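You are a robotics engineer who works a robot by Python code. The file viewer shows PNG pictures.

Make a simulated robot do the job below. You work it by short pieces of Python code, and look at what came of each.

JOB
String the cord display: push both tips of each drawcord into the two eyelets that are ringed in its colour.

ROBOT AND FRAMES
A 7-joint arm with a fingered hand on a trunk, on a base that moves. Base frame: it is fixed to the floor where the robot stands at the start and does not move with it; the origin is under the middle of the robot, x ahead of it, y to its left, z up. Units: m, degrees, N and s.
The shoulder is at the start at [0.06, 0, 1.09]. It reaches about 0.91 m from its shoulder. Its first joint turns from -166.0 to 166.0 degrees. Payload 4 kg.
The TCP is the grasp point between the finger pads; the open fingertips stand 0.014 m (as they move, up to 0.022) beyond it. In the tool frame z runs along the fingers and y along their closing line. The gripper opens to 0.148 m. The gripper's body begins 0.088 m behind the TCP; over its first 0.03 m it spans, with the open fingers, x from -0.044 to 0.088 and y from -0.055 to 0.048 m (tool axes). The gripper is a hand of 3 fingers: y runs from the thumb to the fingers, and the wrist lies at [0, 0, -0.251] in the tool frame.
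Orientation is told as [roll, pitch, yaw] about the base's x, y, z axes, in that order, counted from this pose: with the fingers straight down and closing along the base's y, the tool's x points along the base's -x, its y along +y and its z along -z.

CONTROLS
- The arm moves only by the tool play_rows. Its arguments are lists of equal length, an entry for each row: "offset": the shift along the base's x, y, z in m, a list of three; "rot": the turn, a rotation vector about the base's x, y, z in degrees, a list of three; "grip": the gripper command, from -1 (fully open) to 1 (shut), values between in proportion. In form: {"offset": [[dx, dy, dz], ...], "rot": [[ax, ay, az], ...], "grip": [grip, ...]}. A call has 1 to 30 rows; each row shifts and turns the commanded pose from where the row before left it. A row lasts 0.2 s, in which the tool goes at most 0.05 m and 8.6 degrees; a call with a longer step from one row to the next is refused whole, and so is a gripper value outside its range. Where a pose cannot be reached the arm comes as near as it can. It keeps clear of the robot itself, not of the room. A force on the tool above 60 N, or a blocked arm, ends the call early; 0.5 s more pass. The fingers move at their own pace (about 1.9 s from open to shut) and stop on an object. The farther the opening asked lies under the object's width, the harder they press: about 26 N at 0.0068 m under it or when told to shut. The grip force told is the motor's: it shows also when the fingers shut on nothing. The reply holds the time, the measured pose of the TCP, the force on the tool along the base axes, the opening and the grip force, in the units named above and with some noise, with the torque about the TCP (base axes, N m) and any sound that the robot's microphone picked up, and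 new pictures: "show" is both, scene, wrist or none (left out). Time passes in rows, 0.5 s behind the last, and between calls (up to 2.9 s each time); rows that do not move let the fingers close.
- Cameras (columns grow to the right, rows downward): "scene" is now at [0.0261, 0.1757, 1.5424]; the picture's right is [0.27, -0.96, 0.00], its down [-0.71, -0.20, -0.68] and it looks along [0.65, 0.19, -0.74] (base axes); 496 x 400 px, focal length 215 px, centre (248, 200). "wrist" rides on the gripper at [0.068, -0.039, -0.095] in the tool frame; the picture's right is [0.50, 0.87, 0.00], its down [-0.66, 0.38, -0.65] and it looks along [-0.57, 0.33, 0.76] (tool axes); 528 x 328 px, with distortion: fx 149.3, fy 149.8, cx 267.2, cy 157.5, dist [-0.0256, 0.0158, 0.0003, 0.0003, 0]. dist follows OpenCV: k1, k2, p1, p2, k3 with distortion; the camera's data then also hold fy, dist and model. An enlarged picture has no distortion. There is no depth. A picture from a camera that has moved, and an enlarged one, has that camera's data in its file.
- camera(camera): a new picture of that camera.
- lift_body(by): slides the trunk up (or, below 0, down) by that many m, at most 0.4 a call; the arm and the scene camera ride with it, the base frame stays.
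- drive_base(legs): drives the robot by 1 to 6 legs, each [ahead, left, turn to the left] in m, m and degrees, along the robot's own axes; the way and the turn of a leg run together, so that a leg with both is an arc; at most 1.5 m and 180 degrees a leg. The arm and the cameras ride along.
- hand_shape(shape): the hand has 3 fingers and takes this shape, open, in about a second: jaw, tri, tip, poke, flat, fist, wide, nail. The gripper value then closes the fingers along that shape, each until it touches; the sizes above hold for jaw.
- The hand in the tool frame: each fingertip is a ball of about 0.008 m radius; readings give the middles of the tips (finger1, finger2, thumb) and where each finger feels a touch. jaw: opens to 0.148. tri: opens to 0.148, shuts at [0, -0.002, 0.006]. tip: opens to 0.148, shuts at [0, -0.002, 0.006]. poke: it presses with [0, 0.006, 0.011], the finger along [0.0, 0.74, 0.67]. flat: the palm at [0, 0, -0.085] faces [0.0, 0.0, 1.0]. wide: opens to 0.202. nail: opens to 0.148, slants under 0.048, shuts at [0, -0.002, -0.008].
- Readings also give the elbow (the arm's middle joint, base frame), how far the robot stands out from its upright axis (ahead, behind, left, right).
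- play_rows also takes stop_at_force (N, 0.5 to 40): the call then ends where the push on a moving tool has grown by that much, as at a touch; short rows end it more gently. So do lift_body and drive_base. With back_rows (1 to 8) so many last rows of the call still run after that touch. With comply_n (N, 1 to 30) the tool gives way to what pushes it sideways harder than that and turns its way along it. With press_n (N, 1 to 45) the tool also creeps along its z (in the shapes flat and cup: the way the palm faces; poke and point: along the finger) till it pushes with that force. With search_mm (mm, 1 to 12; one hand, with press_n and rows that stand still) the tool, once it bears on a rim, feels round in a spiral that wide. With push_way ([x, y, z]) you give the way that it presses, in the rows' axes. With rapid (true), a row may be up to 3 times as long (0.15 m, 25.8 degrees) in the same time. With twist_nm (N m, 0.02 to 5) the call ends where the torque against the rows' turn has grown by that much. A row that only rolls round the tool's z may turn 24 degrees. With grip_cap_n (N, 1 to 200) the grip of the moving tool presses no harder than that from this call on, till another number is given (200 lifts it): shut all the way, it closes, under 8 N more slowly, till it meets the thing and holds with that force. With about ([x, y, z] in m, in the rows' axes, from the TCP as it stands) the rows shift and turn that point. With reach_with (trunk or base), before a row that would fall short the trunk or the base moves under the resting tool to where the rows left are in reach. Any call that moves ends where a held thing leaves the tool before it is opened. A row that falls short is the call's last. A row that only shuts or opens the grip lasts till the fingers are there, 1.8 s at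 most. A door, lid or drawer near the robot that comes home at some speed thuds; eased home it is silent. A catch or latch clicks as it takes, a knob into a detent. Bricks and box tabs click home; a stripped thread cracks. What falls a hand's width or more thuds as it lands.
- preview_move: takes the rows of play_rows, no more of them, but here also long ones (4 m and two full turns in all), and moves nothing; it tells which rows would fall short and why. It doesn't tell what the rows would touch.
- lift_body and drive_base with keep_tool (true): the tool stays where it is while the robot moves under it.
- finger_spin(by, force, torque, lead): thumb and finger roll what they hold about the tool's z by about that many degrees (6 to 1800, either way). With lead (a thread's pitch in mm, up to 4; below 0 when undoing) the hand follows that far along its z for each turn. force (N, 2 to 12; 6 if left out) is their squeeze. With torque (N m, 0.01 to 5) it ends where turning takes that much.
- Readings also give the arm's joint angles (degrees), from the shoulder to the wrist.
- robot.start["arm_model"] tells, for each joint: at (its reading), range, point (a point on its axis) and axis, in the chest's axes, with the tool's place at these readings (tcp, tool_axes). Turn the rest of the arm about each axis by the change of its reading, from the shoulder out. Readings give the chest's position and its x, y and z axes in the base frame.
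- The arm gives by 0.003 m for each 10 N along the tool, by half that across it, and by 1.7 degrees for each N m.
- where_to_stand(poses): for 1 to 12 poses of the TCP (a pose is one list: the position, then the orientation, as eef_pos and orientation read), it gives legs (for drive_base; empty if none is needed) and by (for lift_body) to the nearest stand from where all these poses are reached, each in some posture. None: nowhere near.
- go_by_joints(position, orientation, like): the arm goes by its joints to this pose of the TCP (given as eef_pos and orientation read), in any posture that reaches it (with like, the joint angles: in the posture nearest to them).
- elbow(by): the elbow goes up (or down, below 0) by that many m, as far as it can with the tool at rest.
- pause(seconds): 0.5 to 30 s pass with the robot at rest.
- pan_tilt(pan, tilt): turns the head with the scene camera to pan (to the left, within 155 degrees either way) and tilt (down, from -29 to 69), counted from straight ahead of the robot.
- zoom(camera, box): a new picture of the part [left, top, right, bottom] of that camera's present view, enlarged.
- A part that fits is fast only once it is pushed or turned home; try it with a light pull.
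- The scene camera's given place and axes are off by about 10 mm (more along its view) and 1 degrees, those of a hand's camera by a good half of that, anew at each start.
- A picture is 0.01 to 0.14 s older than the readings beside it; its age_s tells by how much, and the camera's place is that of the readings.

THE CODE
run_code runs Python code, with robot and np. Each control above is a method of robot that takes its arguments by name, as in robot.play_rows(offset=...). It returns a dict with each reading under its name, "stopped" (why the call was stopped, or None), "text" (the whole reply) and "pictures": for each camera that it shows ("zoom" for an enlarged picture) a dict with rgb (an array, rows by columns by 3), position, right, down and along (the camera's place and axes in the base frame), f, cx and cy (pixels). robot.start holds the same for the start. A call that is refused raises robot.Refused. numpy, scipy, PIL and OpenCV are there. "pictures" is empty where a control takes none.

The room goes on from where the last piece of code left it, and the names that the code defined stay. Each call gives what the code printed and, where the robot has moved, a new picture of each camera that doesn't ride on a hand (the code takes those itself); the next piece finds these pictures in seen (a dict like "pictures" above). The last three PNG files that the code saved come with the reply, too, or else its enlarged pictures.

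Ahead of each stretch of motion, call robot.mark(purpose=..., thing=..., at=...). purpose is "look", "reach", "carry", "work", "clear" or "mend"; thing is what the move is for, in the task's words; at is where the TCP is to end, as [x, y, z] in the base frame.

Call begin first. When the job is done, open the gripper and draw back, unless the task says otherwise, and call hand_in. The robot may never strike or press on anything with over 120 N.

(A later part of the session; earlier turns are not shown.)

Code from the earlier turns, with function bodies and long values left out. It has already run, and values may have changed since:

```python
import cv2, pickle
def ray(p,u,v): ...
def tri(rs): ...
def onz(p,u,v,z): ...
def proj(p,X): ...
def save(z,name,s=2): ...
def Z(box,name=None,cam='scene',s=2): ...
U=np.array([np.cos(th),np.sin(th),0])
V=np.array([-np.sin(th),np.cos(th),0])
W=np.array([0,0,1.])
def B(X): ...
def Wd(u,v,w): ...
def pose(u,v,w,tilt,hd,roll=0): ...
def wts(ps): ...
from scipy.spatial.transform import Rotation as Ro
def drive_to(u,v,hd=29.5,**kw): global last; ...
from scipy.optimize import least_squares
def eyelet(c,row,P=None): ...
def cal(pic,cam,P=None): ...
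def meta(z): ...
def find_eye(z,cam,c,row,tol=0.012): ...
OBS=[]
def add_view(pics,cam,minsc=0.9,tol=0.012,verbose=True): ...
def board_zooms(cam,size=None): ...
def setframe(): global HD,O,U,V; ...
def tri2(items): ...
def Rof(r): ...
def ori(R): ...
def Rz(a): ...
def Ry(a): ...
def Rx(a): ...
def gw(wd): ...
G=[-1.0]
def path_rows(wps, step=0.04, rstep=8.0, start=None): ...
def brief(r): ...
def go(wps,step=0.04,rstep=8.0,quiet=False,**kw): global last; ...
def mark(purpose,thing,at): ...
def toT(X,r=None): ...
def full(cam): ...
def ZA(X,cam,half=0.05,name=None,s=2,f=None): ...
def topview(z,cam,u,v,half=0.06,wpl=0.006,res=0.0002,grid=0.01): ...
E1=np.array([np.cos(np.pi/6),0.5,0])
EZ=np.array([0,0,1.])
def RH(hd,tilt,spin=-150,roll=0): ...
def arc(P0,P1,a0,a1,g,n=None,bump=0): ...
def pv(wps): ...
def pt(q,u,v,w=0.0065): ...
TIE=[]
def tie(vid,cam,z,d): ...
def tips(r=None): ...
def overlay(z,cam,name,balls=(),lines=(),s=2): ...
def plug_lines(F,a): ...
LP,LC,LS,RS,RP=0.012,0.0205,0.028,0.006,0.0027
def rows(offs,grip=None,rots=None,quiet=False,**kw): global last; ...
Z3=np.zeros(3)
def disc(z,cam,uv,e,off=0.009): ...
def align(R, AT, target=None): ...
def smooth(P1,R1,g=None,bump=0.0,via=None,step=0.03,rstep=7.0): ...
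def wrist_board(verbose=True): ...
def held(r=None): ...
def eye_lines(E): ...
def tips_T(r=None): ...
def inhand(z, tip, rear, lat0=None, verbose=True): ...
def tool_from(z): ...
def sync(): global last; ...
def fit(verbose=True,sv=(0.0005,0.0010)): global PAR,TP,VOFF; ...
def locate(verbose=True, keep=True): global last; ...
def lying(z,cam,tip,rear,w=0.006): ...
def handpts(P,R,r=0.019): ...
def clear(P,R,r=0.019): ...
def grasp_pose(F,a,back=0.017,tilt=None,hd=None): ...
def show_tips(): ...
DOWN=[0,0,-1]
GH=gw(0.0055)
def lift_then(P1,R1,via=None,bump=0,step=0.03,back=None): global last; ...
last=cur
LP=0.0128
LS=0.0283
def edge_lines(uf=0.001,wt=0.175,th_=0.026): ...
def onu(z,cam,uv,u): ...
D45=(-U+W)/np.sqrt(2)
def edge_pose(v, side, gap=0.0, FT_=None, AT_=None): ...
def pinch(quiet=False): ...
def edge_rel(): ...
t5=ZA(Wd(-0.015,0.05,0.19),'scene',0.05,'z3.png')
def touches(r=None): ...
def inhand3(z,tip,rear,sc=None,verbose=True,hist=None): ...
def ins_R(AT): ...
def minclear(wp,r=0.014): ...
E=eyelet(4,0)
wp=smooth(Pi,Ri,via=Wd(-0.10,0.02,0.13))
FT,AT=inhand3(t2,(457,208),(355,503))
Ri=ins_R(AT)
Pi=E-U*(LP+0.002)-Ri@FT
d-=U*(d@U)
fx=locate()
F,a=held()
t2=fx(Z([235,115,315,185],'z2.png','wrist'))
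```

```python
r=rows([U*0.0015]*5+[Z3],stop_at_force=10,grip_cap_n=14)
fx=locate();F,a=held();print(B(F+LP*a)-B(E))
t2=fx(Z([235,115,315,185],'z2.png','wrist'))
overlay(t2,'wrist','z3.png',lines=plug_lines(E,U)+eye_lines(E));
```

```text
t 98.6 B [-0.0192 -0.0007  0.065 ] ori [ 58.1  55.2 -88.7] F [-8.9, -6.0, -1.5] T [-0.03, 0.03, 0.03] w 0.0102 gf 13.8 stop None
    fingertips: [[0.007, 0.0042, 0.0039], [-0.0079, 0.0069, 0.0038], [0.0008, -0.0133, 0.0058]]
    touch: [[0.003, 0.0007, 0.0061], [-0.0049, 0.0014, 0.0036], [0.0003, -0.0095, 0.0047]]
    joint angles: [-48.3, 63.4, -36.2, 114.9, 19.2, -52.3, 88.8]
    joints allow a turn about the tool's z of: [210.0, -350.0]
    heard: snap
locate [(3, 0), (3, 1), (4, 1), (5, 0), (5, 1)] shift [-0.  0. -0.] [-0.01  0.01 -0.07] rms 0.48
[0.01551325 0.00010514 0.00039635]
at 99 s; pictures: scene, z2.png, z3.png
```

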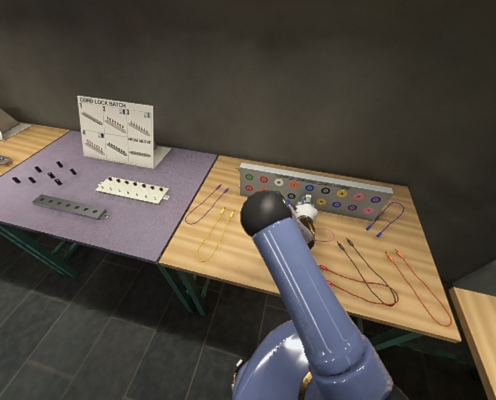

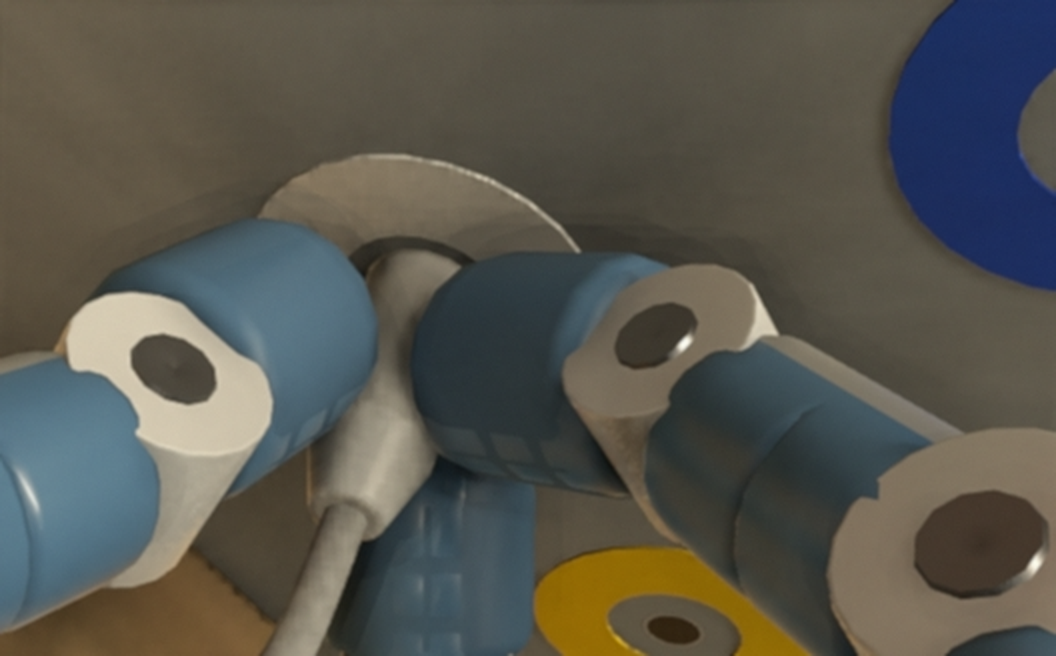

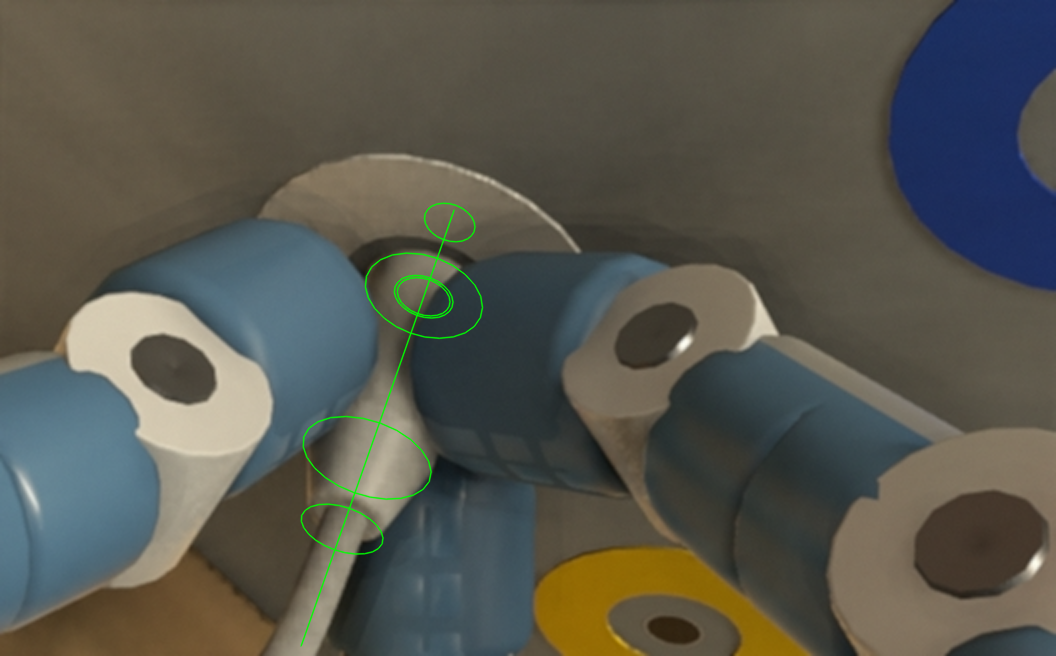

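```python
r=rows([-U*0.002,-U*0.0015,-U*0.001,Z3,Z3,Z3])
print('pull',np.array(r['mean force'])@U)
fx=locate()
t2=fx(Z([235,115,315,185],None,'wrist'))
overlay(t2,'wrist','z3.png',lines=plug_lines(E,U));
zs=Z([165,140,450,340],'z1.png')
```

```text
t 99.9 B [-0.02    0.0007  0.0647] ori [ 58.3  55.5 -88.5] F [-1.9, -2.7, 0.6] T [0.01, -0.02, 0.03] w 0.0102 gf 13.7 stop None
    mean force: [-2.33, -2.47, 0.77]
    fingertips: [[0.0075, 0.0045, 0.0054], [-0.0079, 0.0069, 0.0038], [0.0008, -0.0133, 0.0058]]
    touch: [[0.0031, 0.0015, 0.0059], [-0.0047, 0.0017, 0.0034], [-0.0005, -0.0095, 0.0051]]
    joint angles: [-48.3, 63.4, -36.1, 115.2, 19.4, -52.7, 88.8]
    joints allow a turn about the tool's z of: [210.0, -350.0]
pull -3.266720694658397
locate [(3, 0), (3, 1), (4, 1), (5, 0), (5, 1)] shift [-0.6 -0.2  0.9] [ 0.01  0.06 -0.07] rms 0.54
at 100 s; pictures: scene, z3.png, z1.png
```

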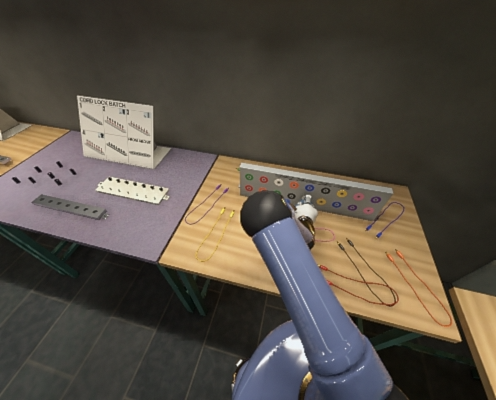

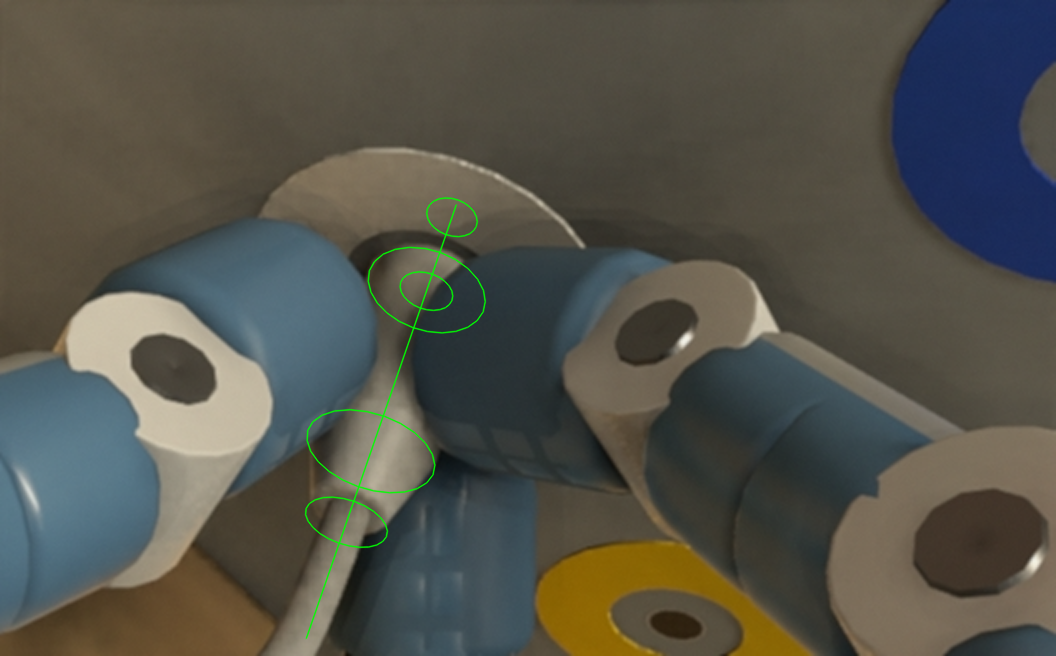

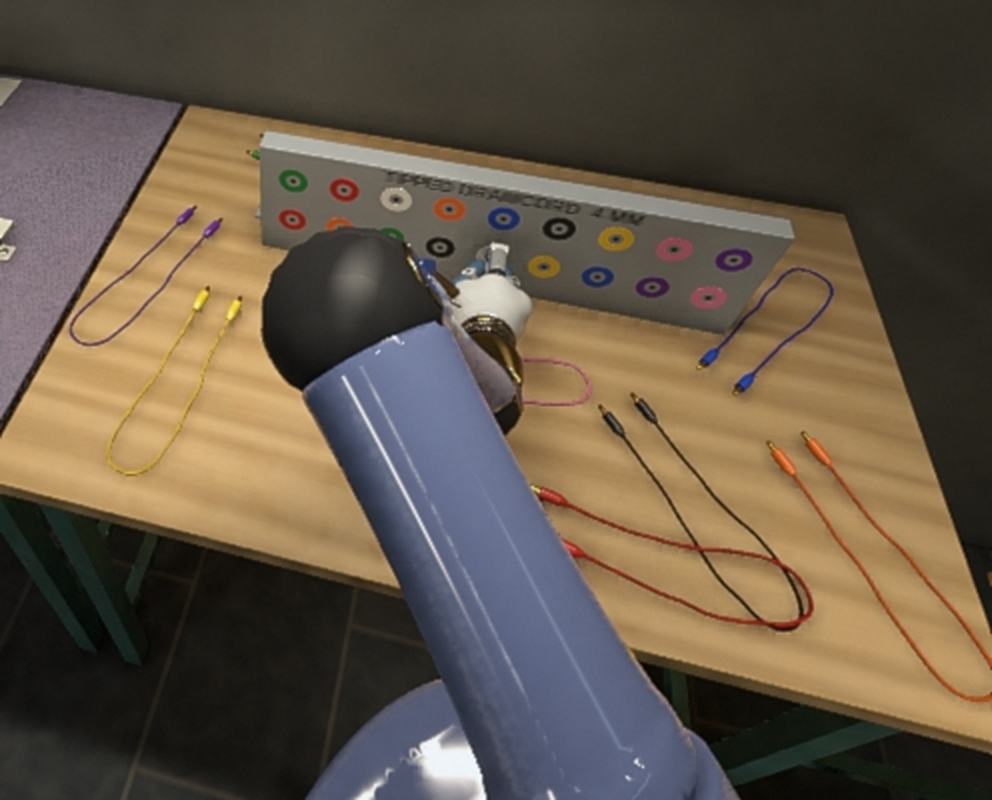

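```python
r=rows([-U*0.002,-U*0.002,Z3,Z3,Z3],quiet=True)
print('pull',np.array(r['mean force'])@U,r['stopped'],[l for l in r['text'].split('\n') if 'heard' in l])
fx=locate(keep=False)
t2=fx(Z([235,115,315,185],None,'wrist'))
overlay(t2,'wrist','z1.png',lines=plug_lines(E,U),s=1);
FTI,ATI=FT.copy(),AT.copy()
from scipy.optimize import minimize
from scipy.spatial import cKDTree
def circ(F,a,s,r,n=20):
    b=np.cross(a,W+[0.01,0,0]);b/=np.linalg.norm(b);c=np.cross(a,b);t=np.linspace(0,2*np.pi,n,endpoint=False)[:,None]
    return F+s*a+r*(np.cos(t)*b+np.sin(t)*c)
def projN(q,X):
    d=X-q['position'];z=d@q['along'];return np.c_[q['cx']+q['f']*(d@q['right'])/z,q['cy']+q['f']*(d@q['down'])/z]
def sil(q,F,a,shape,grow=0.0):
    X=np.vstack([circ(F,a,grow,RS+grow),circ(F,a,-LC,RS+grow),circ(F,a,-LS-grow,0.0037+grow)])
    h=cv2.convexHull(np.round((projN(q,X)-0.5)*16).astype(np.int32));m=np.zeros(shape,np.uint8)
    cv2.fillConvexPoly(m,h,255,cv2.LINE_AA,4);return m.astype(np.float32)/255
def fit_lying(F,hd,cam='scene',name='z2.png',z=None,w=0.006,pitch=0.0):
    z=ZA(F-0.01*(Rz(HD+hd)@[1,0,0]),cam,0.04) if z is None else z
    q=cal(z,cam);lab=cv2.cvtColor(cv2.GaussianBlur(z['rgb'],(0,0),0.8),cv2.COLOR_RGB2LAB).astype(np.float32);lab[...,0]*=0.4
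    sh=lab.shape[:2];b=B(F);x=np.array([b[0]*1000,b[1]*1000,hd])
    geo=lambda x:(Wd(x[0]/1000,x[1]/1000,w),Rz(HD+x[2])@Ry(-pitch)@np.array([1.,0,0]))
    rng=np.random.default_rng(0)
    for it,(gi,go_) in enumerate([(-0.003,0.003),(-0.0015,0.0015),(-0.001,0.001)]):
        F_,a_=geo(x);fg=sil(q,F_,a_,sh,gi)>0.5;roi=sil(q,F_,a_,sh,0.011)>0.5;bg=roi&(sil(q,F_,a_,sh,go_)<0.5)
        cv_=np.zeros(sh,np.uint8);p=np.round(projN(q,np.array([F_-0.02*a_,F_-0.05*a_]))).astype(int)
        cv2.line(cv_,tuple(p[0].tolist()),tuple(p[1].tolist()),1,int(0.009*q['f']/((F_-q['position'])@q['along'])));bg&=cv_==0
        A=lab[fg];Bg=lab[bg];n=min(len(A),len(Bg),1200);A=A[rng.choice(len(A),n,False)];Bg=Bg[rng.choice(len(Bg),n,False)]
        _,ii=cKDTree(np.vstack([A,Bg])).query(lab[roi],15);post=np.zeros(sh,np.float32);post[roi]=(ii<n).mean(1)-0.5
        s=minimize(lambda x:-(sil(q,*geo(x),sh)*post).sum(),x,method='Nelder-Mead',options=dict(initial_simplex=x+np.vstack([Z3,np.diag([1.5,1.5,5])]),xatol=0.03,fatol=0.5));x=s.x
    F_,a_=geo(x);print('lying',B(F_).round(4),'hd',round(x[2],1))
    if name: overlay(z,cam,name,lines=plug_lines(F_,a_),s=1)
    return F_,a_,x[2]
q=cal(zs,'scene')
Fy,ay,hy=lying(zs,'scene',(240,301),(230,326))
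Fy,ay,hy=fit_lying(Fy,hy)
```

```text
pull 4.573796953559135 None []
locate [(3, 0), (3, 1), (4, 1), (5, 0), (5, 1)] shift [-0.2  0.  -0.8] [-0.02  0.05 -0.09] rms 0.5
F [-0.1114  0.2887  0.006 ] hd -0.8 len 0.0399
lying [-0.1061  0.2906  0.006 ] hd -4.8
at 101 s; pictures: scene, z1.png, z2.png
```

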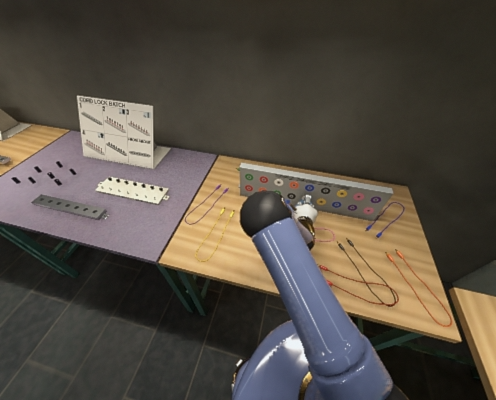

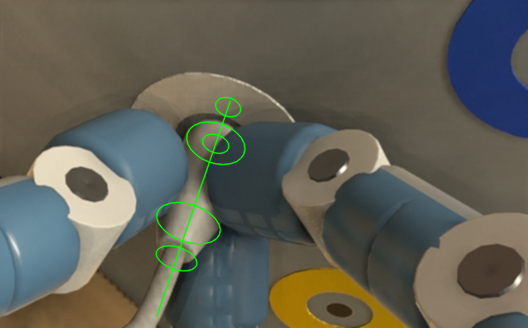

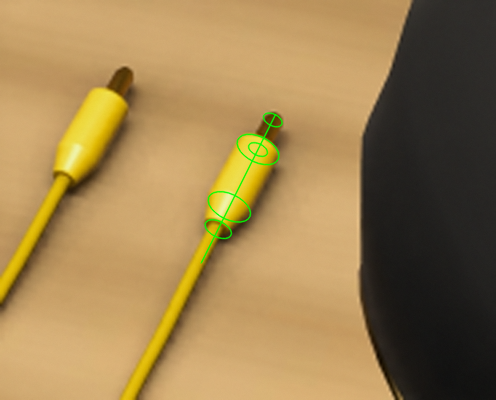

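```python
def locate_scene(verbose=False):
    n0=len(OBS);pics=board_zooms('scene');add_view(pics,'scene',verbose=False,tol=0.008,minsc=0.92);obs=OBS[n0:];del OBS[n0:]
    def shifted(m,x):
        Rr=Ro.from_rotvec(x[3:]).as_matrix();q=dict(m);q['position']=np.array(m['position'])+x[:3]
        for k in('right','down','along'):q[k]=Rr@np.array(m[k])
        return q
    def res(x):
        out=[]
        for vid,cam,m,c,row,uv in obs:
            q=cal(shifted(m,x),'scene');E_=eyelet(c,row);out+=list((proj(q,E_)-uv)/m['f']*((E_-q['position'])@q['along'])/0.0002)
        return np.r_[out,x[:3]/0.001,x[3:]/0.0015]
    s=least_squares(res,np.zeros(6),x_scale=0.001,loss='soft_l1',f_scale=2)
    if verbose: print('scene',len(obs),(s.x*1000).round(1))
    return lambda zz: dict(shifted(meta(zz),s.x),rgb=zz['rgb'])
def measure(F,hd,name='z2.png',**kw):
    fs=locate_scene();z=fs(ZA(F-0.01*(Rz(HD+hd)@[1,0,0]),'scene',0.04))
    return fit_lying(F,hd,z=z,name=name,**kw)
def chain(segs,start=None):
    # segs: list of (P,R,grip,dict for smooth)
    global last
    sv_=last;wp=[]
    if start is not None: last=dict(last,eef_pos=start[0],orientation=ori(start[1]))
    for P,R,g,kw in segs:
        R=Rof(last) if R is None else R
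        wp+=smooth(P,R,g,**kw);last=dict(last,eef_pos=P,orientation=ori(R))
    last=sv_;return wp
def release(thing):
    P0=np.array(last['eef_pos']);mark('clear',thing,P0-U*0.04+W*0.012)
    rows([U*0.002],gw(0.024),quiet=True)
    rows([Z3],quiet=True) if last['grip_width']<0.02 else None
    return [(P0-U*0.012+W*0.001,None,None),(P0-U*0.04+W*0.014,None,None)]
Fy,ay,hy=measure(Fy,hy)
Pg,R=grasp_pose(Fy,ay,0.0165)
wp0=release('white drawcord');r=go(wp0,quiet=True)
mark('reach','yellow drawcord',Pg)
wp=chain([(Pg+W*0.02,R,gw(0.022),dict(via=Pg+W*0.09-V*0.05,step=0.035)),(Pg+W*0.006,R,None,dict(step=0.008))])
r=go(wp,rstep=8.5);sync();show_tips()
t2=Z([215,100,335,200],None,'wrist');overlay(t2,'wrist','z1.png',lines=plug_lines(Fy,ay),s=1)
zs=Z([165,140,450,340],'z3.png')
```

```text
lying [-0.1056  0.2903  0.006 ] hd -5.7
t 105.6 B [-0.1231  0.2884  0.0243] ori [  36.9   45.8 -108.9] F [-0.6, -1.1, 0.5] T [-0.02, -0.02, -0.02] w 0.0209 gf 0.0 stop None
    fingertips: [[0.0169, 0.0091, 0.0054], [-0.016, 0.0108, 0.0061], [-0.0002, -0.019, 0.0058]]
    joint angles: [-77.0, 65.9, -32.6, 89.1, 108.5, -24.5, 18.0]
    joints allow a turn about the tool's z of: [190.0, -190.0]
   tips [[-0.1076, 0.2888, 0.0354], [-0.1242, 0.2724, 0.0121], [-0.1216, 0.3061, 0.0112]]
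at 106 s; pictures: scene, z2.png, z1.png, z3.png
```

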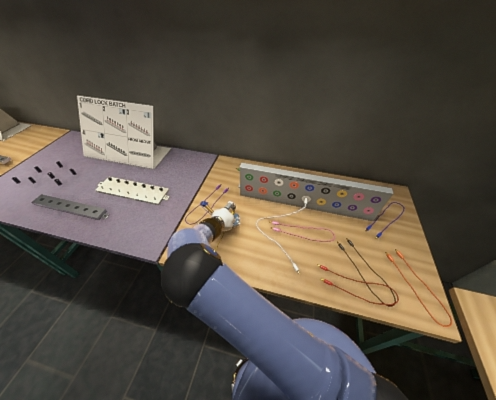

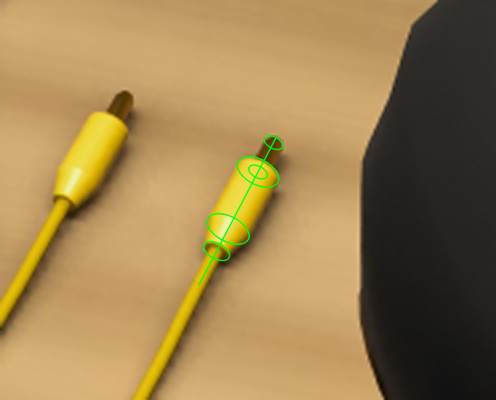

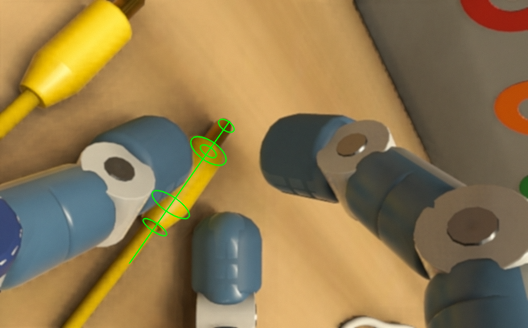

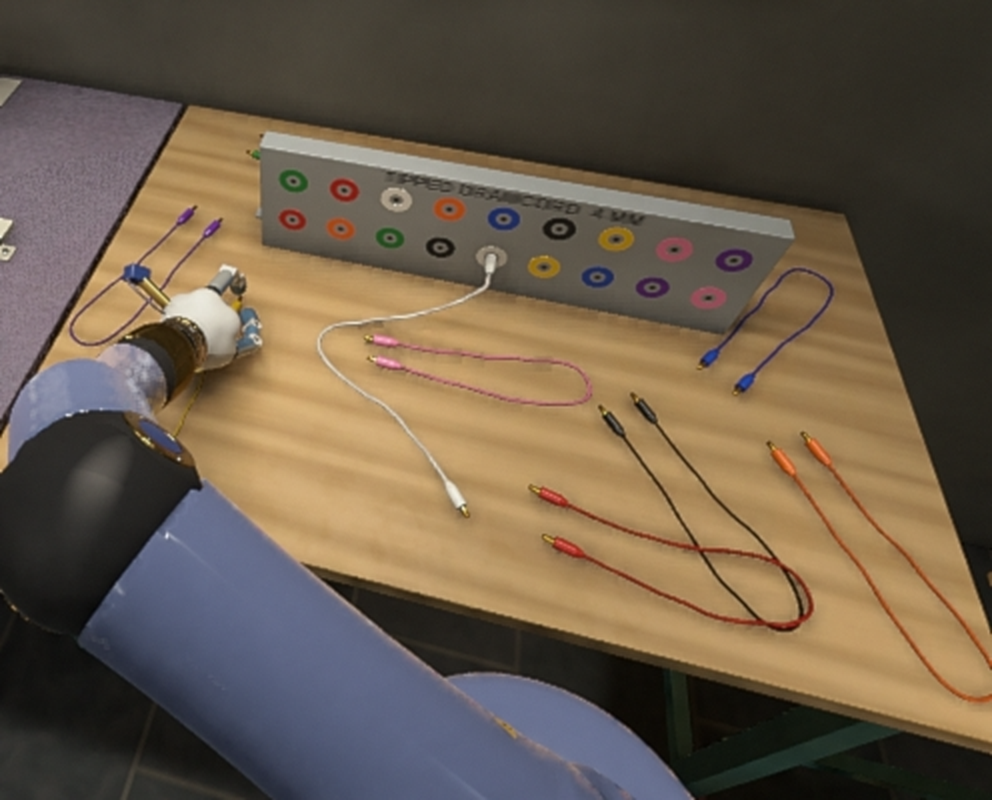

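```python
def pinch(Pg,name='z1.png'):
    sync();d=Pg+W*0.0005-np.array(last['eef_pos'])
    rows([d],gw(0.019),quiet=True)
    g=G[0]
    r=rows([Z3]*7,[g,g,g,GH,GH,GH,GH],press_n=2.5,push_way=DOWN,grip_cap_n=5.5);show_tips()
    z=Z([235,115,315,185],None,'wrist');save(z,name,1);return z
tA=pinch(Pg)
Pe,Re=edge_pose(0.06,1,0.006);sync()
wp=lift_then(Pe,Re,via=Wd(-0.12,0.12,0.17));pv(wp);print(minclear(wp,0.012)[-6:])
```

```text
t 109.0 B [-0.1223  0.2915  0.0176] ori [  37.1   45.9 -108.7] F [-0.4, 0.0, 2.7] T [0.03, -0.06, -0.01] w 0.0098 gf 5.7 stop None
    mean force: [0.03, 0.15, 1.07]
    fingertips: [[0.0057, 0.0025, 0.0025], [-0.0101, 0.008, 0.0056], [0.0001, -0.012, 0.0059]]
    touch: [-, [-0.009, 0.0031, 0.0062], [-0.0042, -0.0085, 0.0088]]
    joint angles: [-76.6, 67.0, -32.2, 88.0, 108.6, -24.9, 18.2]
    joints allow a turn about the tool's z of: [190.0, -190.0]
   tips [[-0.1167, 0.2916, 0.0214], [-0.1215, 0.2793, 0.0106], [-0.1196, 0.3017, 0.0094]]
every row is in reach
fingertips at the last pose, as now bent (base frame): [[0.668, 0.534, 0.989], [0.684, 0.54, 0.989], [0.672, 0.531, 0.973]]
[('f2tip', 0.062), ('f2dip', 0.049), ('f2dip', 0.035), ('f2dip', 0.021), ('f2tip', 0.011), ('f2tip', 0.002)]
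at 109 s; pictures: scene, z1.png
```

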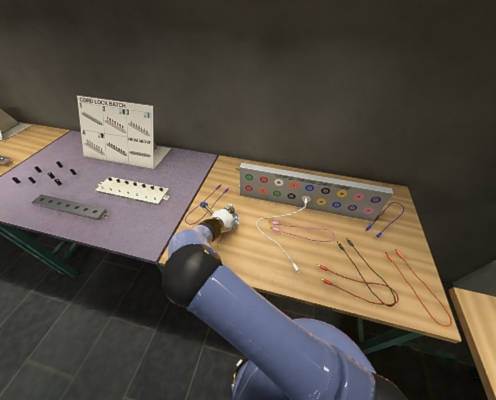

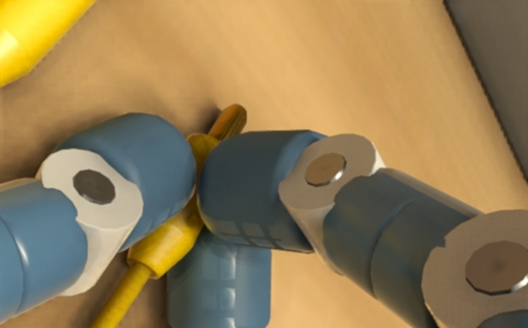

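```python
LAT=np.cross(D45,V);EDGE=lambda:Wd(0.001,0,0.170)
def pairmid(): return np.mean([t for i,t in enumerate(tips()) if i!=TOP[0]],0)
TOP=[0]
def to_edge(thing,v,side=1,via=None,back=None):
    Pe,Re=edge_pose(v,side,0.007);mark('carry',thing,Pe)
    P0=np.array(last['eef_pos']);via=Pe+D45*0.07+V*((P0-Pe)@V)*0.3-U*0.03 if via is None else via
    wp=lift_then(Pe,Re,via=via,back=back)
    return wp,Pe
def seat(thing,name='z1.png'):
    sync();b=pairmid()-EDGE();lat=b@LAT;up=b@D45;print('edge lat,up',round(lat,4),round(up,4))
    mark('work',thing,np.array(last['eef_pos'])-D45*up)
    n=int(np.ceil((up-0.0055)/0.0025))
    r=rows([-LAT*lat]+[-D45*(up-0.0055)/n]*n,stop_at_force=3.5,quiet=True)
    if r['stopped'] and 'left' in r['stopped']: brief(r);return False
    sync();b=pairmid()-EDGE();lat=b@LAT;up=b@D45;print('touch lat,up',round(lat,4),round(up,4),r['wrist_force'],bool(r['stopped']))
    dl=-LAT*lat*0.7/4
    r=rows([-D45*(up+0.0005)/4+dl]*4+[Z3],gw(0.012),quiet=True);sync();edge_rel();print(r['wrist_force'],r.get('touch'))
    r=rows([Z3,Z3,D45*0.004,D45*0.008],1.0,grip_cap_n=9);
    z=Z([235,115,315,185],None,'wrist');save(z,name,1)
    return all(t is not None for t in touches())
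wp,Pe=to_edge('yellow drawcord',0.06);print(minclear(wp,0.012)[-5:])
r=go(wp+[(None,None,None)],rstep=8.5,grip_cap_n=3.5)
if not r['stopped']: print(seat('yellow drawcord'))
```

```text
[('f2tip', 0.047), ('f2tip', 0.038), ('f2tip', 0.028), ('f2tip', 0.016), ('f2tip', 0.003)]
t 113.1 B [-0.016   0.0582  0.1865] ori [65.8  8.6  1.1] F [0.0, 0.0, 0.4] T [0.01, 0.05, -0.02] w 0.0087 gf 2.7 stop None
    fingertips: [[0.0082, 0.0046, 0.0044], [-0.0099, 0.0063, 0.0066], [-0.0003, -0.0107, 0.0055]]
    touch: [-, [-0.0104, 0.0004, 0.0112], [-0.0055, -0.0085, 0.0084]]
    joint angles: [-25.2, 56.0, -46.1, 89.2, -69.4, -85.3, 63.5]
    joints allow a turn about the tool's z of: [110.0, -260.0]
edge lat,up -0.0018 0.014
touch lat,up -0.0001 0.0159 [-1.9, -0.5, -0.4] True
   edge rel (v,lat,up) [[0.0727, 0.0011, 0.0145], [0.061, -0.0129, -0.001], [0.0598, 0.0145, -0.0036]]
[-2.3, -0.5, 3.5] [[0.0118, 0.0022, 0.0106], [-0.0124, 0.0036, 0.0153], [-0.001, -0.0115, 0.0064]]
t 117.3 B [-0.0124  0.0606  0.18  ] ori [65.9  8.5  1.2] F [0.4, -0.2, 0.7] T [-0.01, -0.02, 0.01] w 0.0129 gf 6.8 stop None
    fingertips: [[0.0092, 0.0076, 0.0052], [-0.007, 0.0057, 0.0024], [-0.0004, -0.0139, 0.0067]]
    touch: [[0.0067, 0.0021, 0.0077], [-0.0023, 0.0013, 0.0026], [0.0013, -0.0089, 0.0048]]
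    joint angles: [-24.8, 56.7, -45.2, 88.4, -69.1, -84.7, 63.3]
    joints allow a turn about the tool's z of: [110.0, -260.0]
True
at 117 s; pictures: scene, z1.png
```

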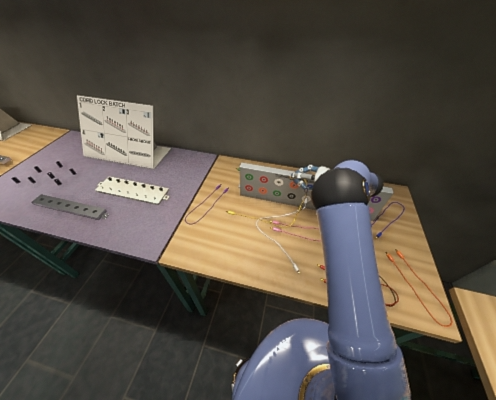

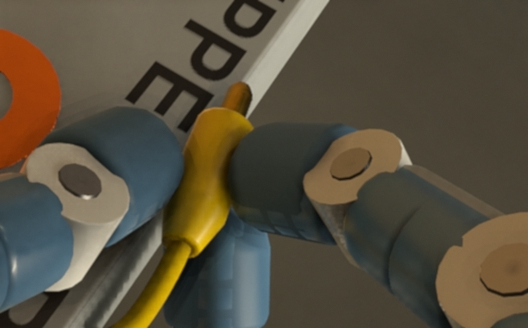

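```python
HIST=[]
def to_eyelet(thing,c,row,via=None,gap=0.006):
    global E
    E=eyelet(c,row);Ri=ins_R(AT);Pi=E-U*(LP+gap)-Ri@FT;mark('carry',thing,E-Ri@FT)
    P0=np.array(last['eef_pos'])
    via=(Wd(-0.11,(B(P0)[1]+2*B(Pi)[1])/3,(B(P0)[2]+B(Pi)[2])/2+0.01)) if via is None else via
    wp=smooth(Pi,Ri,via=via);return wp+[(None,None,None)]
def look_pin(name='z2.png'):
    global t2
    fx=locate(keep=False,verbose=False);t2=fx(Z([235,115,315,185],None,'wrist'))
    overlay(t2,'wrist',name,lines=[L for i,L in enumerate(plug_lines(*held())) if i in(2,4)]);return t2
z=Z([235,115,315,185],None,'wrist')
FT,AT=inhand3(z,(474,194),(362,494))
wp=to_eyelet('yellow drawcord',5,0);print(minclear(wp)[:4]);pv(wp)
r=go(wp,rstep=8.5);t2=look_pin()
```

```text
FT [ 0.0068 -0.0003  0.0197] AT [0.294 0.133 0.947] pitch 71.3 yaw 1.8 tips [[-0.012, -0.0052, 0.0104], [-0.0196, -0.0114, -0.0029], [-0.0162, 0.0087, -0.0082]] res [ 0.  -0.4 -0.   0.3 -0.2 -0.4 -0.1  1.4]
[('f2tip', -0.004), ('f2dip', 0.001), ('f2dip', 0.011), ('f2dip', 0.022)]
every row is in reach
fingertips at the last pose, as now bent (base frame): [[0.726, 0.413, 0.871], [0.723, 0.404, 0.858], [0.714, 0.423, 0.853]]
t 120.6 B [-0.0374 -0.0645  0.0633] ori [ 56.7  54.5 -89.4] F [-0.2, -0.6, -0.9] T [-0.01, -0.03, -0.02] w 0.0124 gf 6.3 stop None
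    fingertips: [[0.0084, 0.0067, 0.0055], [-0.0067, 0.0056, 0.0038], [0.0004, -0.0138, 0.0051]]
    touch: [[0.0061, 0.003, 0.006], [-0.0025, 0.0008, 0.0027], [0.0008, -0.0089, 0.0045]]
    joint angles: [-23.7, 54.9, -17.8, 121.1, 9.1, -63.3, 73.5]
    joints allow a turn about the tool's z of: [210.0, -340.0]
at 121 s; pictures: scene, z2.png
```

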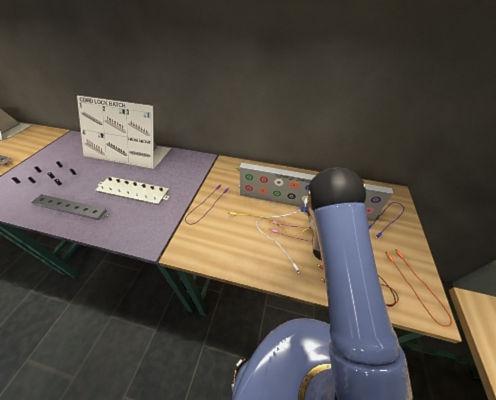

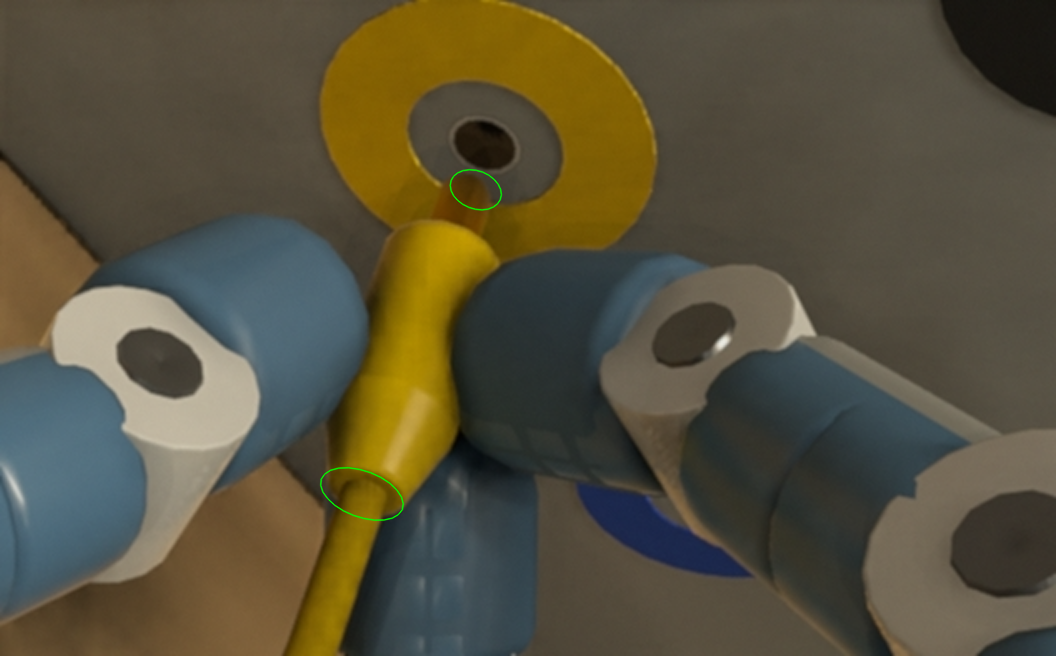

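```python
def heard(r): return [l for l in r['text'].split('\n') if 'heard' in l]
def insert(thing,tip,rear,name='z2.png'):
    global FT,AT
    FT,AT=inhand3(t2,tip,rear)
    F,a=held();print('off',((B(F+LP*a)-B(E))*1000).round(1),'hd',round(np.degrees(np.arctan2(a@V,a@U)),1),'pitch',round(np.degrees(np.arcsin(a[2])),1))
    ang=np.degrees(np.arccos(a@U))
    Ri=ins_R(AT) if ang>2.5 else Rof(last);Pi=E-U*0.0022-Ri@(FT+LP*AT)
    mark('work',thing,E-Ri@FT)
    go([(Pi,Ri,None),(None,None,None)],quiet=True)
    fx=locate(keep=False,verbose=False);F,a=held();d=E-(F+LP*a);gap=d@U;d-=U*gap;print('off',((B(F+LP*a)-B(E))*1000).round(1))
    r=rows([d+U*(gap-0.001)]+[U*0.00175]*4,stop_at_force=5,quiet=True);f=np.array(r['wrist_force'])@U;print('stage1',round(f,1),r['stopped'])
    if r['stopped']:
        fx=locate(keep=False,verbose=False);z=fx(Z([235,115,315,185],None,'wrist'));overlay(z,'wrist',name,lines=plug_lines(E,U));return False
    return home(thing,name)
def home(thing,name='z2.png',n=6):
    r=rows([U*0.002]*n+[Z3],stop_at_force=13,grip_cap_n=14,quiet=True);f=np.array(r['wrist_force'])@U;h=heard(r)
    print('home',round(f,1),r['wrist_force'],h,r['stopped'],'w',r['grip_width'])
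    ok=any('snap' in x for x in h)
    if ok:
        back=np.clip((-f+3)/1750,0.003,0.009)
        r=rows([-U*back/3]*3+[Z3]*2,quiet=True);print('pull',round(np.array(r['mean force'])@U,1),heard(r),r['stopped'])
    fx=locate(keep=False,verbose=False);z=fx(Z([235,115,315,185],None,'wrist'));overlay(z,'wrist',name,lines=plug_lines(E,U)[:3],s=1)
    return ok
print(insert('yellow drawcord',(467,195),(367,494)))
zs=Z([165,140,450,340],'z3.png')
```

```text
FT [ 0.0064 -0.0005  0.0199] AT [0.271 0.113 0.956] pitch 73.1 yaw 2.2 tips [[-0.0124, -0.0048, 0.0093], [-0.0183, -0.0111, -0.0032], [-0.0173, 0.0092, -0.007]] res [ 0.  -1.4  0.5  0.5 -0.7  0.9 -0.5  1.6]
off [-3.9 -0.9 -0.9] hd 0.4 pitch -1.7
off [-2.8  0.5 -0.6]
stage1 -0.8 None
home -5.0 [-4.0, -3.1, 2.8] [] stopped in row 7: the force on the tool changed by as much as was asked; the commanded pose now lies on the row's line, as far along as the tool got w 0.011
False
at 126 s; pictures: scene, z2.png, z3.png
```

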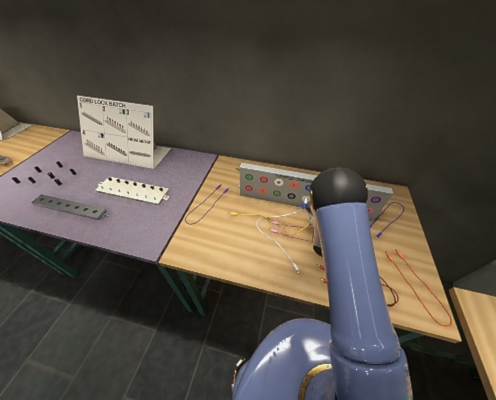

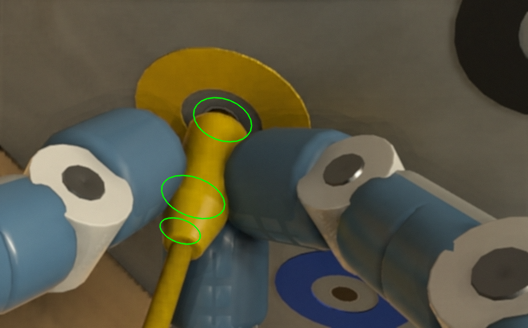

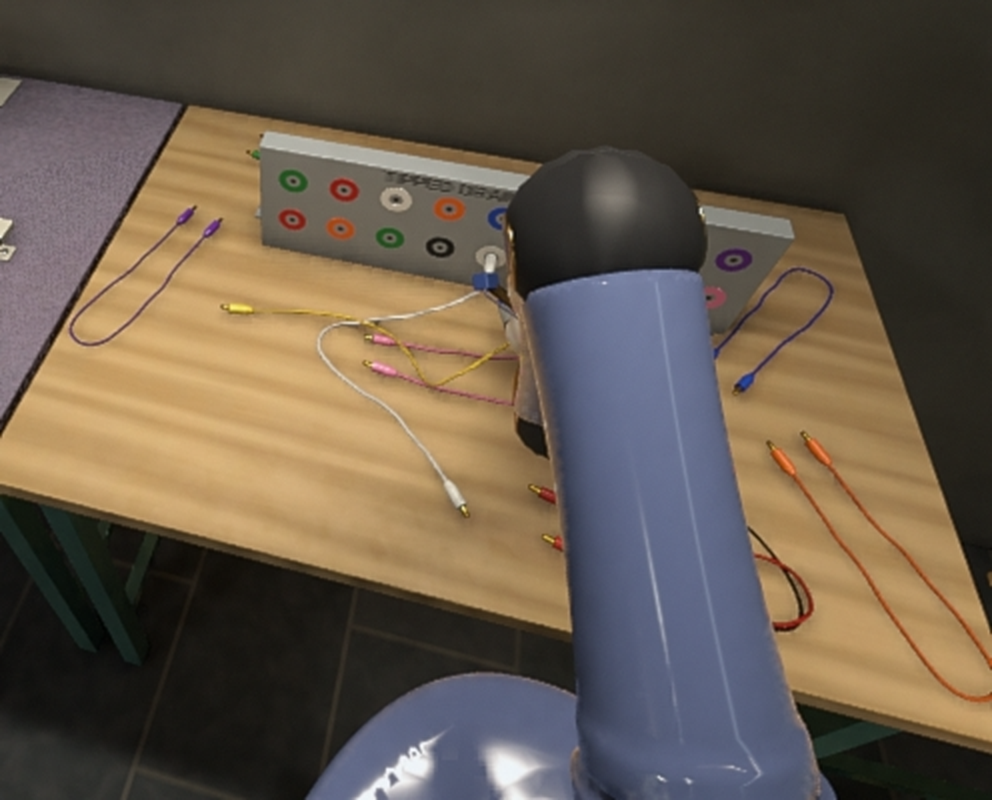

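```python
def home(thing,name='z2.png',n=8,lim=22):
    r=rows([U*0.002]*n+[Z3],stop_at_force=lim,grip_cap_n=18,quiet=True);f=np.array(r['wrist_force'])@U;h=heard(r)
    print('home',round(f,1),r['wrist_force'],h,r['stopped'],'w',r['grip_width'],r['grip_force'])
    ok=any('snap' in x for x in h)
    if ok:
        back=np.clip((-f+3)/1750,0.003,0.014)
        r=rows([-U*back/3]*3+[Z3]*2,quiet=True);print('pull',round(np.array(r['mean force'])@U,1),heard(r),r['stopped'])
    fx=locate(keep=False,verbose=False);z=fx(Z([235,115,315,185],None,'wrist'));overlay(z,'wrist',name,lines=plug_lines(E,U)[:3],s=1)
    F,a=held();print('virtual depth',round((F+LP*a-E)@U,4))
    return ok
print(home('yellow drawcord',n=5,lim=17))
```

```text
home -8.0 [-6.4, -4.8, 3.1] [] stopped in row 6: the force on the tool changed by as much as was asked; the commanded pose now lies on the row's line, as far along as the tool got w 0.0127 18.6
virtual depth 0.0101
False
at 127 s; pictures: scene, z2.png
```

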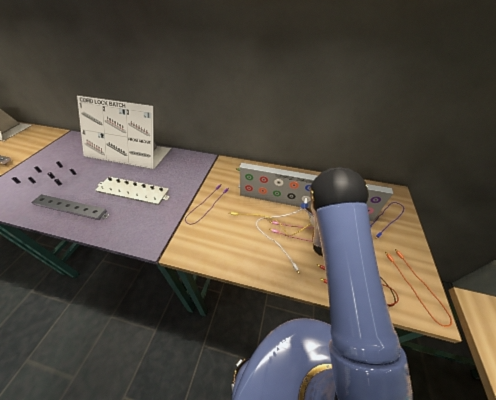

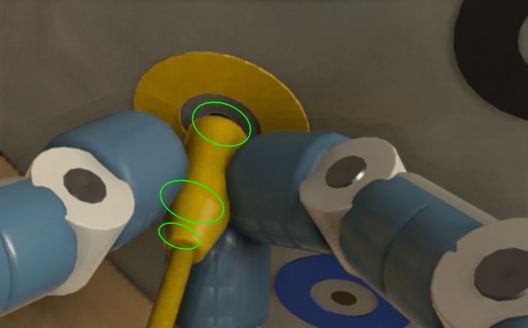

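```python
brief(last)
fx=locate(keep=False);t2=fx(Z([235,115,315,185],None,'wrist'));overlay(t2,'wrist','z2.png',lines=plug_lines(E-U*0.003,U))
for t in tips(): print(B(t)-B(E))
print(clear(np.array(last['eef_pos']),Rof(last),0.012))
save(full('wrist'),'z1.png')
```

```text
t 127.4 B [-0.0234 -0.0647  0.0626] ori [ 56.3  54.8 -89.5] F [-6.4, -4.8, 3.1] T [0.09, -0.08, 0.02] w 0.0127 gf 18.6 stop stopped in row 6: the force on the tool changed by as much as was asked; the commanded pose now lies on the row's line, as far along as the tool got
    fingertips: [[0.0073, 0.0088, 0.0043], [-0.006, 0.0046, 0.0028], [-0.0002, -0.0123, 0.0051]]
    touch: [[0.0061, 0.0027, 0.0101], [-0.0022, 0.0022, 0.0029], [0.0005, -0.0098, 0.0045]]
    joint angles: [-22.7, 55.1, -17.3, 118.3, 8.6, -61.1, 73.2]
    joints allow a turn about the tool's z of: [220.0, -220.0]
    stopped in row 6: the force on the tool changed by as much as was asked; the commanded pose now lies on the row's line, as far along as the tool got
locate [(5, 1), (6, 0), (6, 1)] shift [ 0.1 -0.7  1.1] [-0.02 -0.01  0.  ] rms 0.17
[-0.01597974 -0.00681512  0.01140695]
[-0.02183864 -0.00974294 -0.00099793]
[-0.02024308  0.00772612 -0.0050999 ]
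{'f1tip': np.float64(0.004), 'thtip': np.float64(0.009), 'f2tip': np.float64(0.01), 'f1dip': np.float64(0.013)}
at 127 s; pictures: z2.png, z1.png
```

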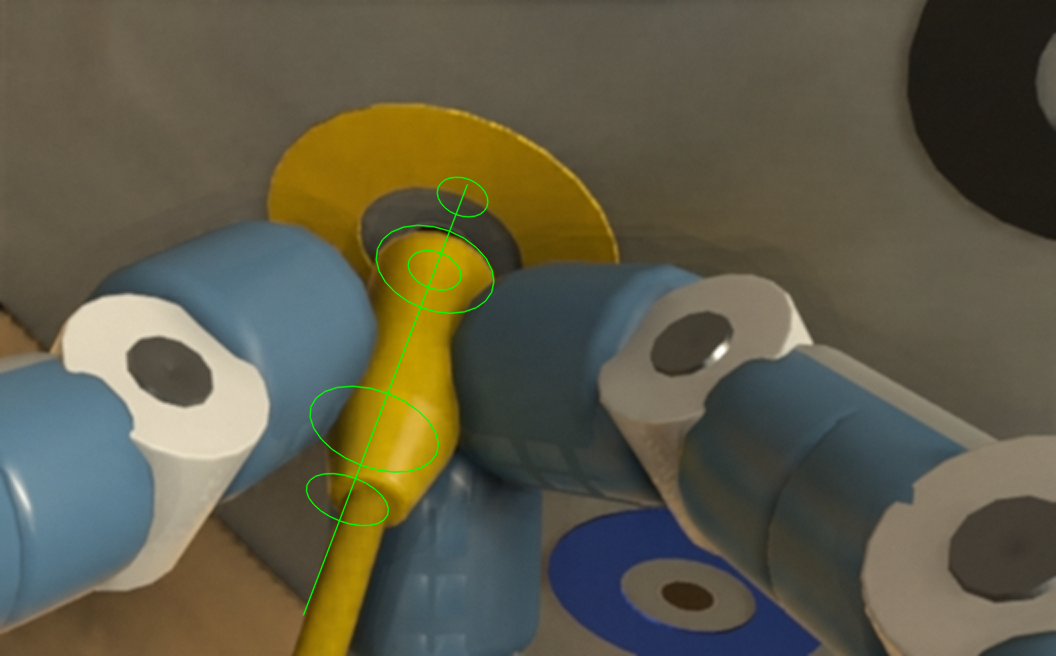

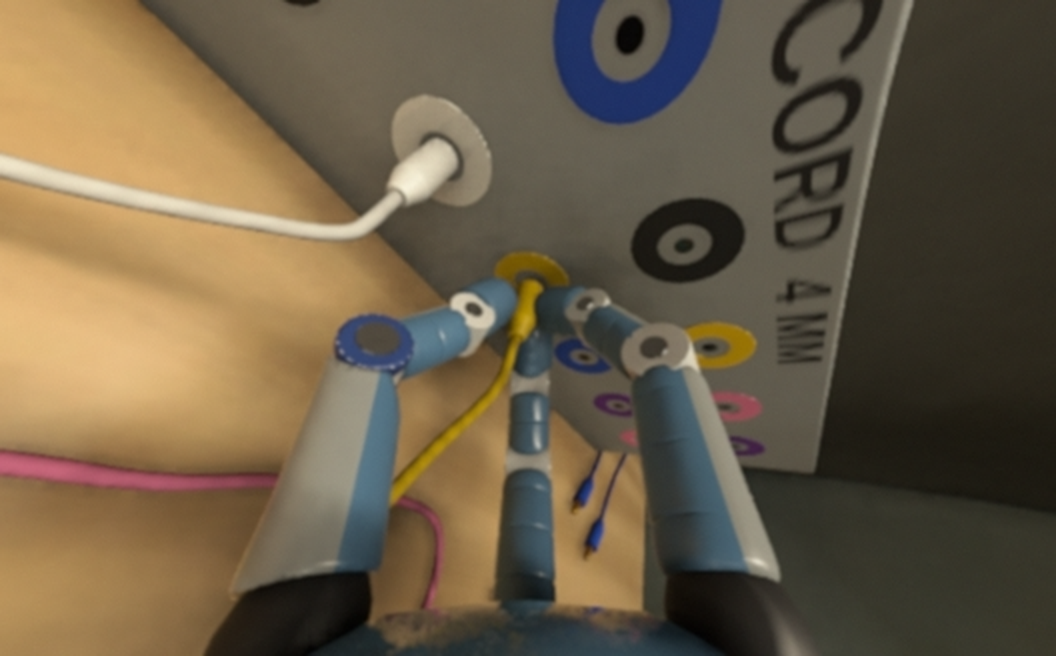

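```python
def turn_about(Pt,rv,shift=Z3,n=2):
    P0=np.array(last['eef_pos']);Ra=Rof(last);out=[]
    for t in np.linspace(0,1,n+1)[1:]:
        Rr=Ro.from_rotvec(np.array(rv)*t,degrees=True).as_matrix();out.append((Pt+Rr@(P0-Pt)+shift*t,Rr@Ra,None))
    return out
def ft(r):
    f=np.array(r.get('mean force',r['wrist_force']));t=np.array(r['torque']);return np.round([f@U,f@V,f[2]],1),np.round([t@U,t@V,t[2]],2)
r=go(turn_about(E+U*0.003,-V*5.5,-U*0.002)+[(None,None,None)]*2,quiet=True);print(ft(r),heard(r))
print(home('yellow drawcord',n=5,lim=15));print(ft(last))
```

```text
(array([-1.4, -0.3,  3.7]), array([ 0.04, -0.11,  0.05])) []
home -15.2 [-12.8, -8.3, 4.0] ['heard: snap'] None w 0.0131 17.6
pull 6.5 [] None
virtual depth 0.0136
True
(array([ 6.5, -0.8,  2.8]), array([ 0.01, -0.09, -0.02]))
at 131 s; pictures: scene, z2.png
```

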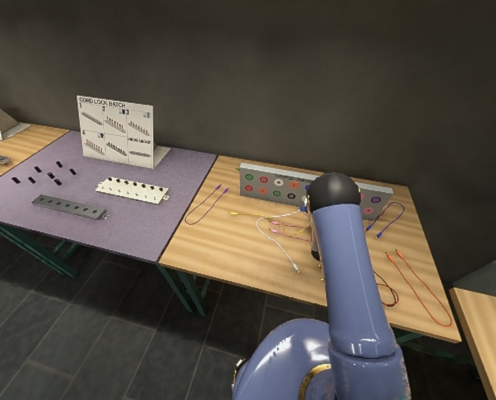

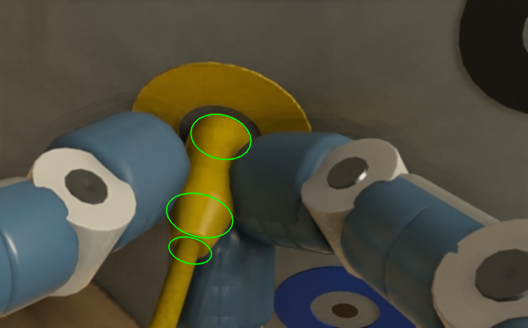

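```python
m4=[t[2] for t in TIE if t[3]=='k2' and t[0]==5][0]
Fk2,ak2,hk2=lying(m4,'scene',(141,248),(216,338));Fk1,ak1,hk1=lying(m4,'scene',(249,206),(323,295))
def reach(thing,F,a,back=0.0165,via=None,hover=0.006,look=True):
    Pg,R=grasp_pose(F,a,back);mark('reach',thing,Pg)
    P0=np.array(last['eef_pos']);hz=P0-Pg;hz[2]=0
    via=Pg+W*0.08+hz*0.25 if via is None else via
    wp=chain([(Pg+W*0.022,R,gw(0.022),dict(via=via,step=0.035)),(Pg+W*(hover+0.002),R,None,dict(step=0.008))])
    return Pg,wp
def hover_look(F,a,name='z1.png'):
    sync();show_tips();z=Z([215,100,335,200],None,'wrist');overlay(z,'wrist',name,lines=plug_lines(F,a),s=1);return z
r=go(release('yellow drawcord'),quiet=True)
Pg,wp=reach('black drawcord',Fk2,ak2);pv(wp)
r=go(wp,rstep=8.5);zh=hover_look(Fk2,ak2)
zs=Z([165,140,450,340],'z3.png')
```

```text
F [-0.1524 -0.1468  0.006 ] hd 38.8 len 0.0363
F [-0.1267 -0.1823  0.006 ] hd 36.9 len 0.0363
every row is in reach
fingertips at the last pose, as now bent (base frame): [[0.66, 0.283, 0.839], [0.67, 0.262, 0.814], [0.638, 0.274, 0.814]]
t 134.8 B [-0.1668 -0.1537  0.026 ] ori [ 36.6  46.1 -64.3] F [0.1, -0.1, -0.5] T [0.01, 0.01, 0.01] w 0.0221 gf 0.0 stop None
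    fingertips: [[0.0157, 0.0104, 0.0053], [-0.0169, 0.0097, 0.0059], [-0.0002, -0.0194, 0.0058]]
    joint angles: [-3.1, 58.3, -37.6, 123.0, -65.3, -81.9, 80.2]
    joints allow a turn about the tool's z of: [100.0, -270.0]
   tips [[-0.1548, -0.1457, 0.0369], [-0.157, -0.1676, 0.0128], [-0.1782, -0.1416, 0.0129]]
at 135 s; pictures: scene, z1.png, z3.png
```

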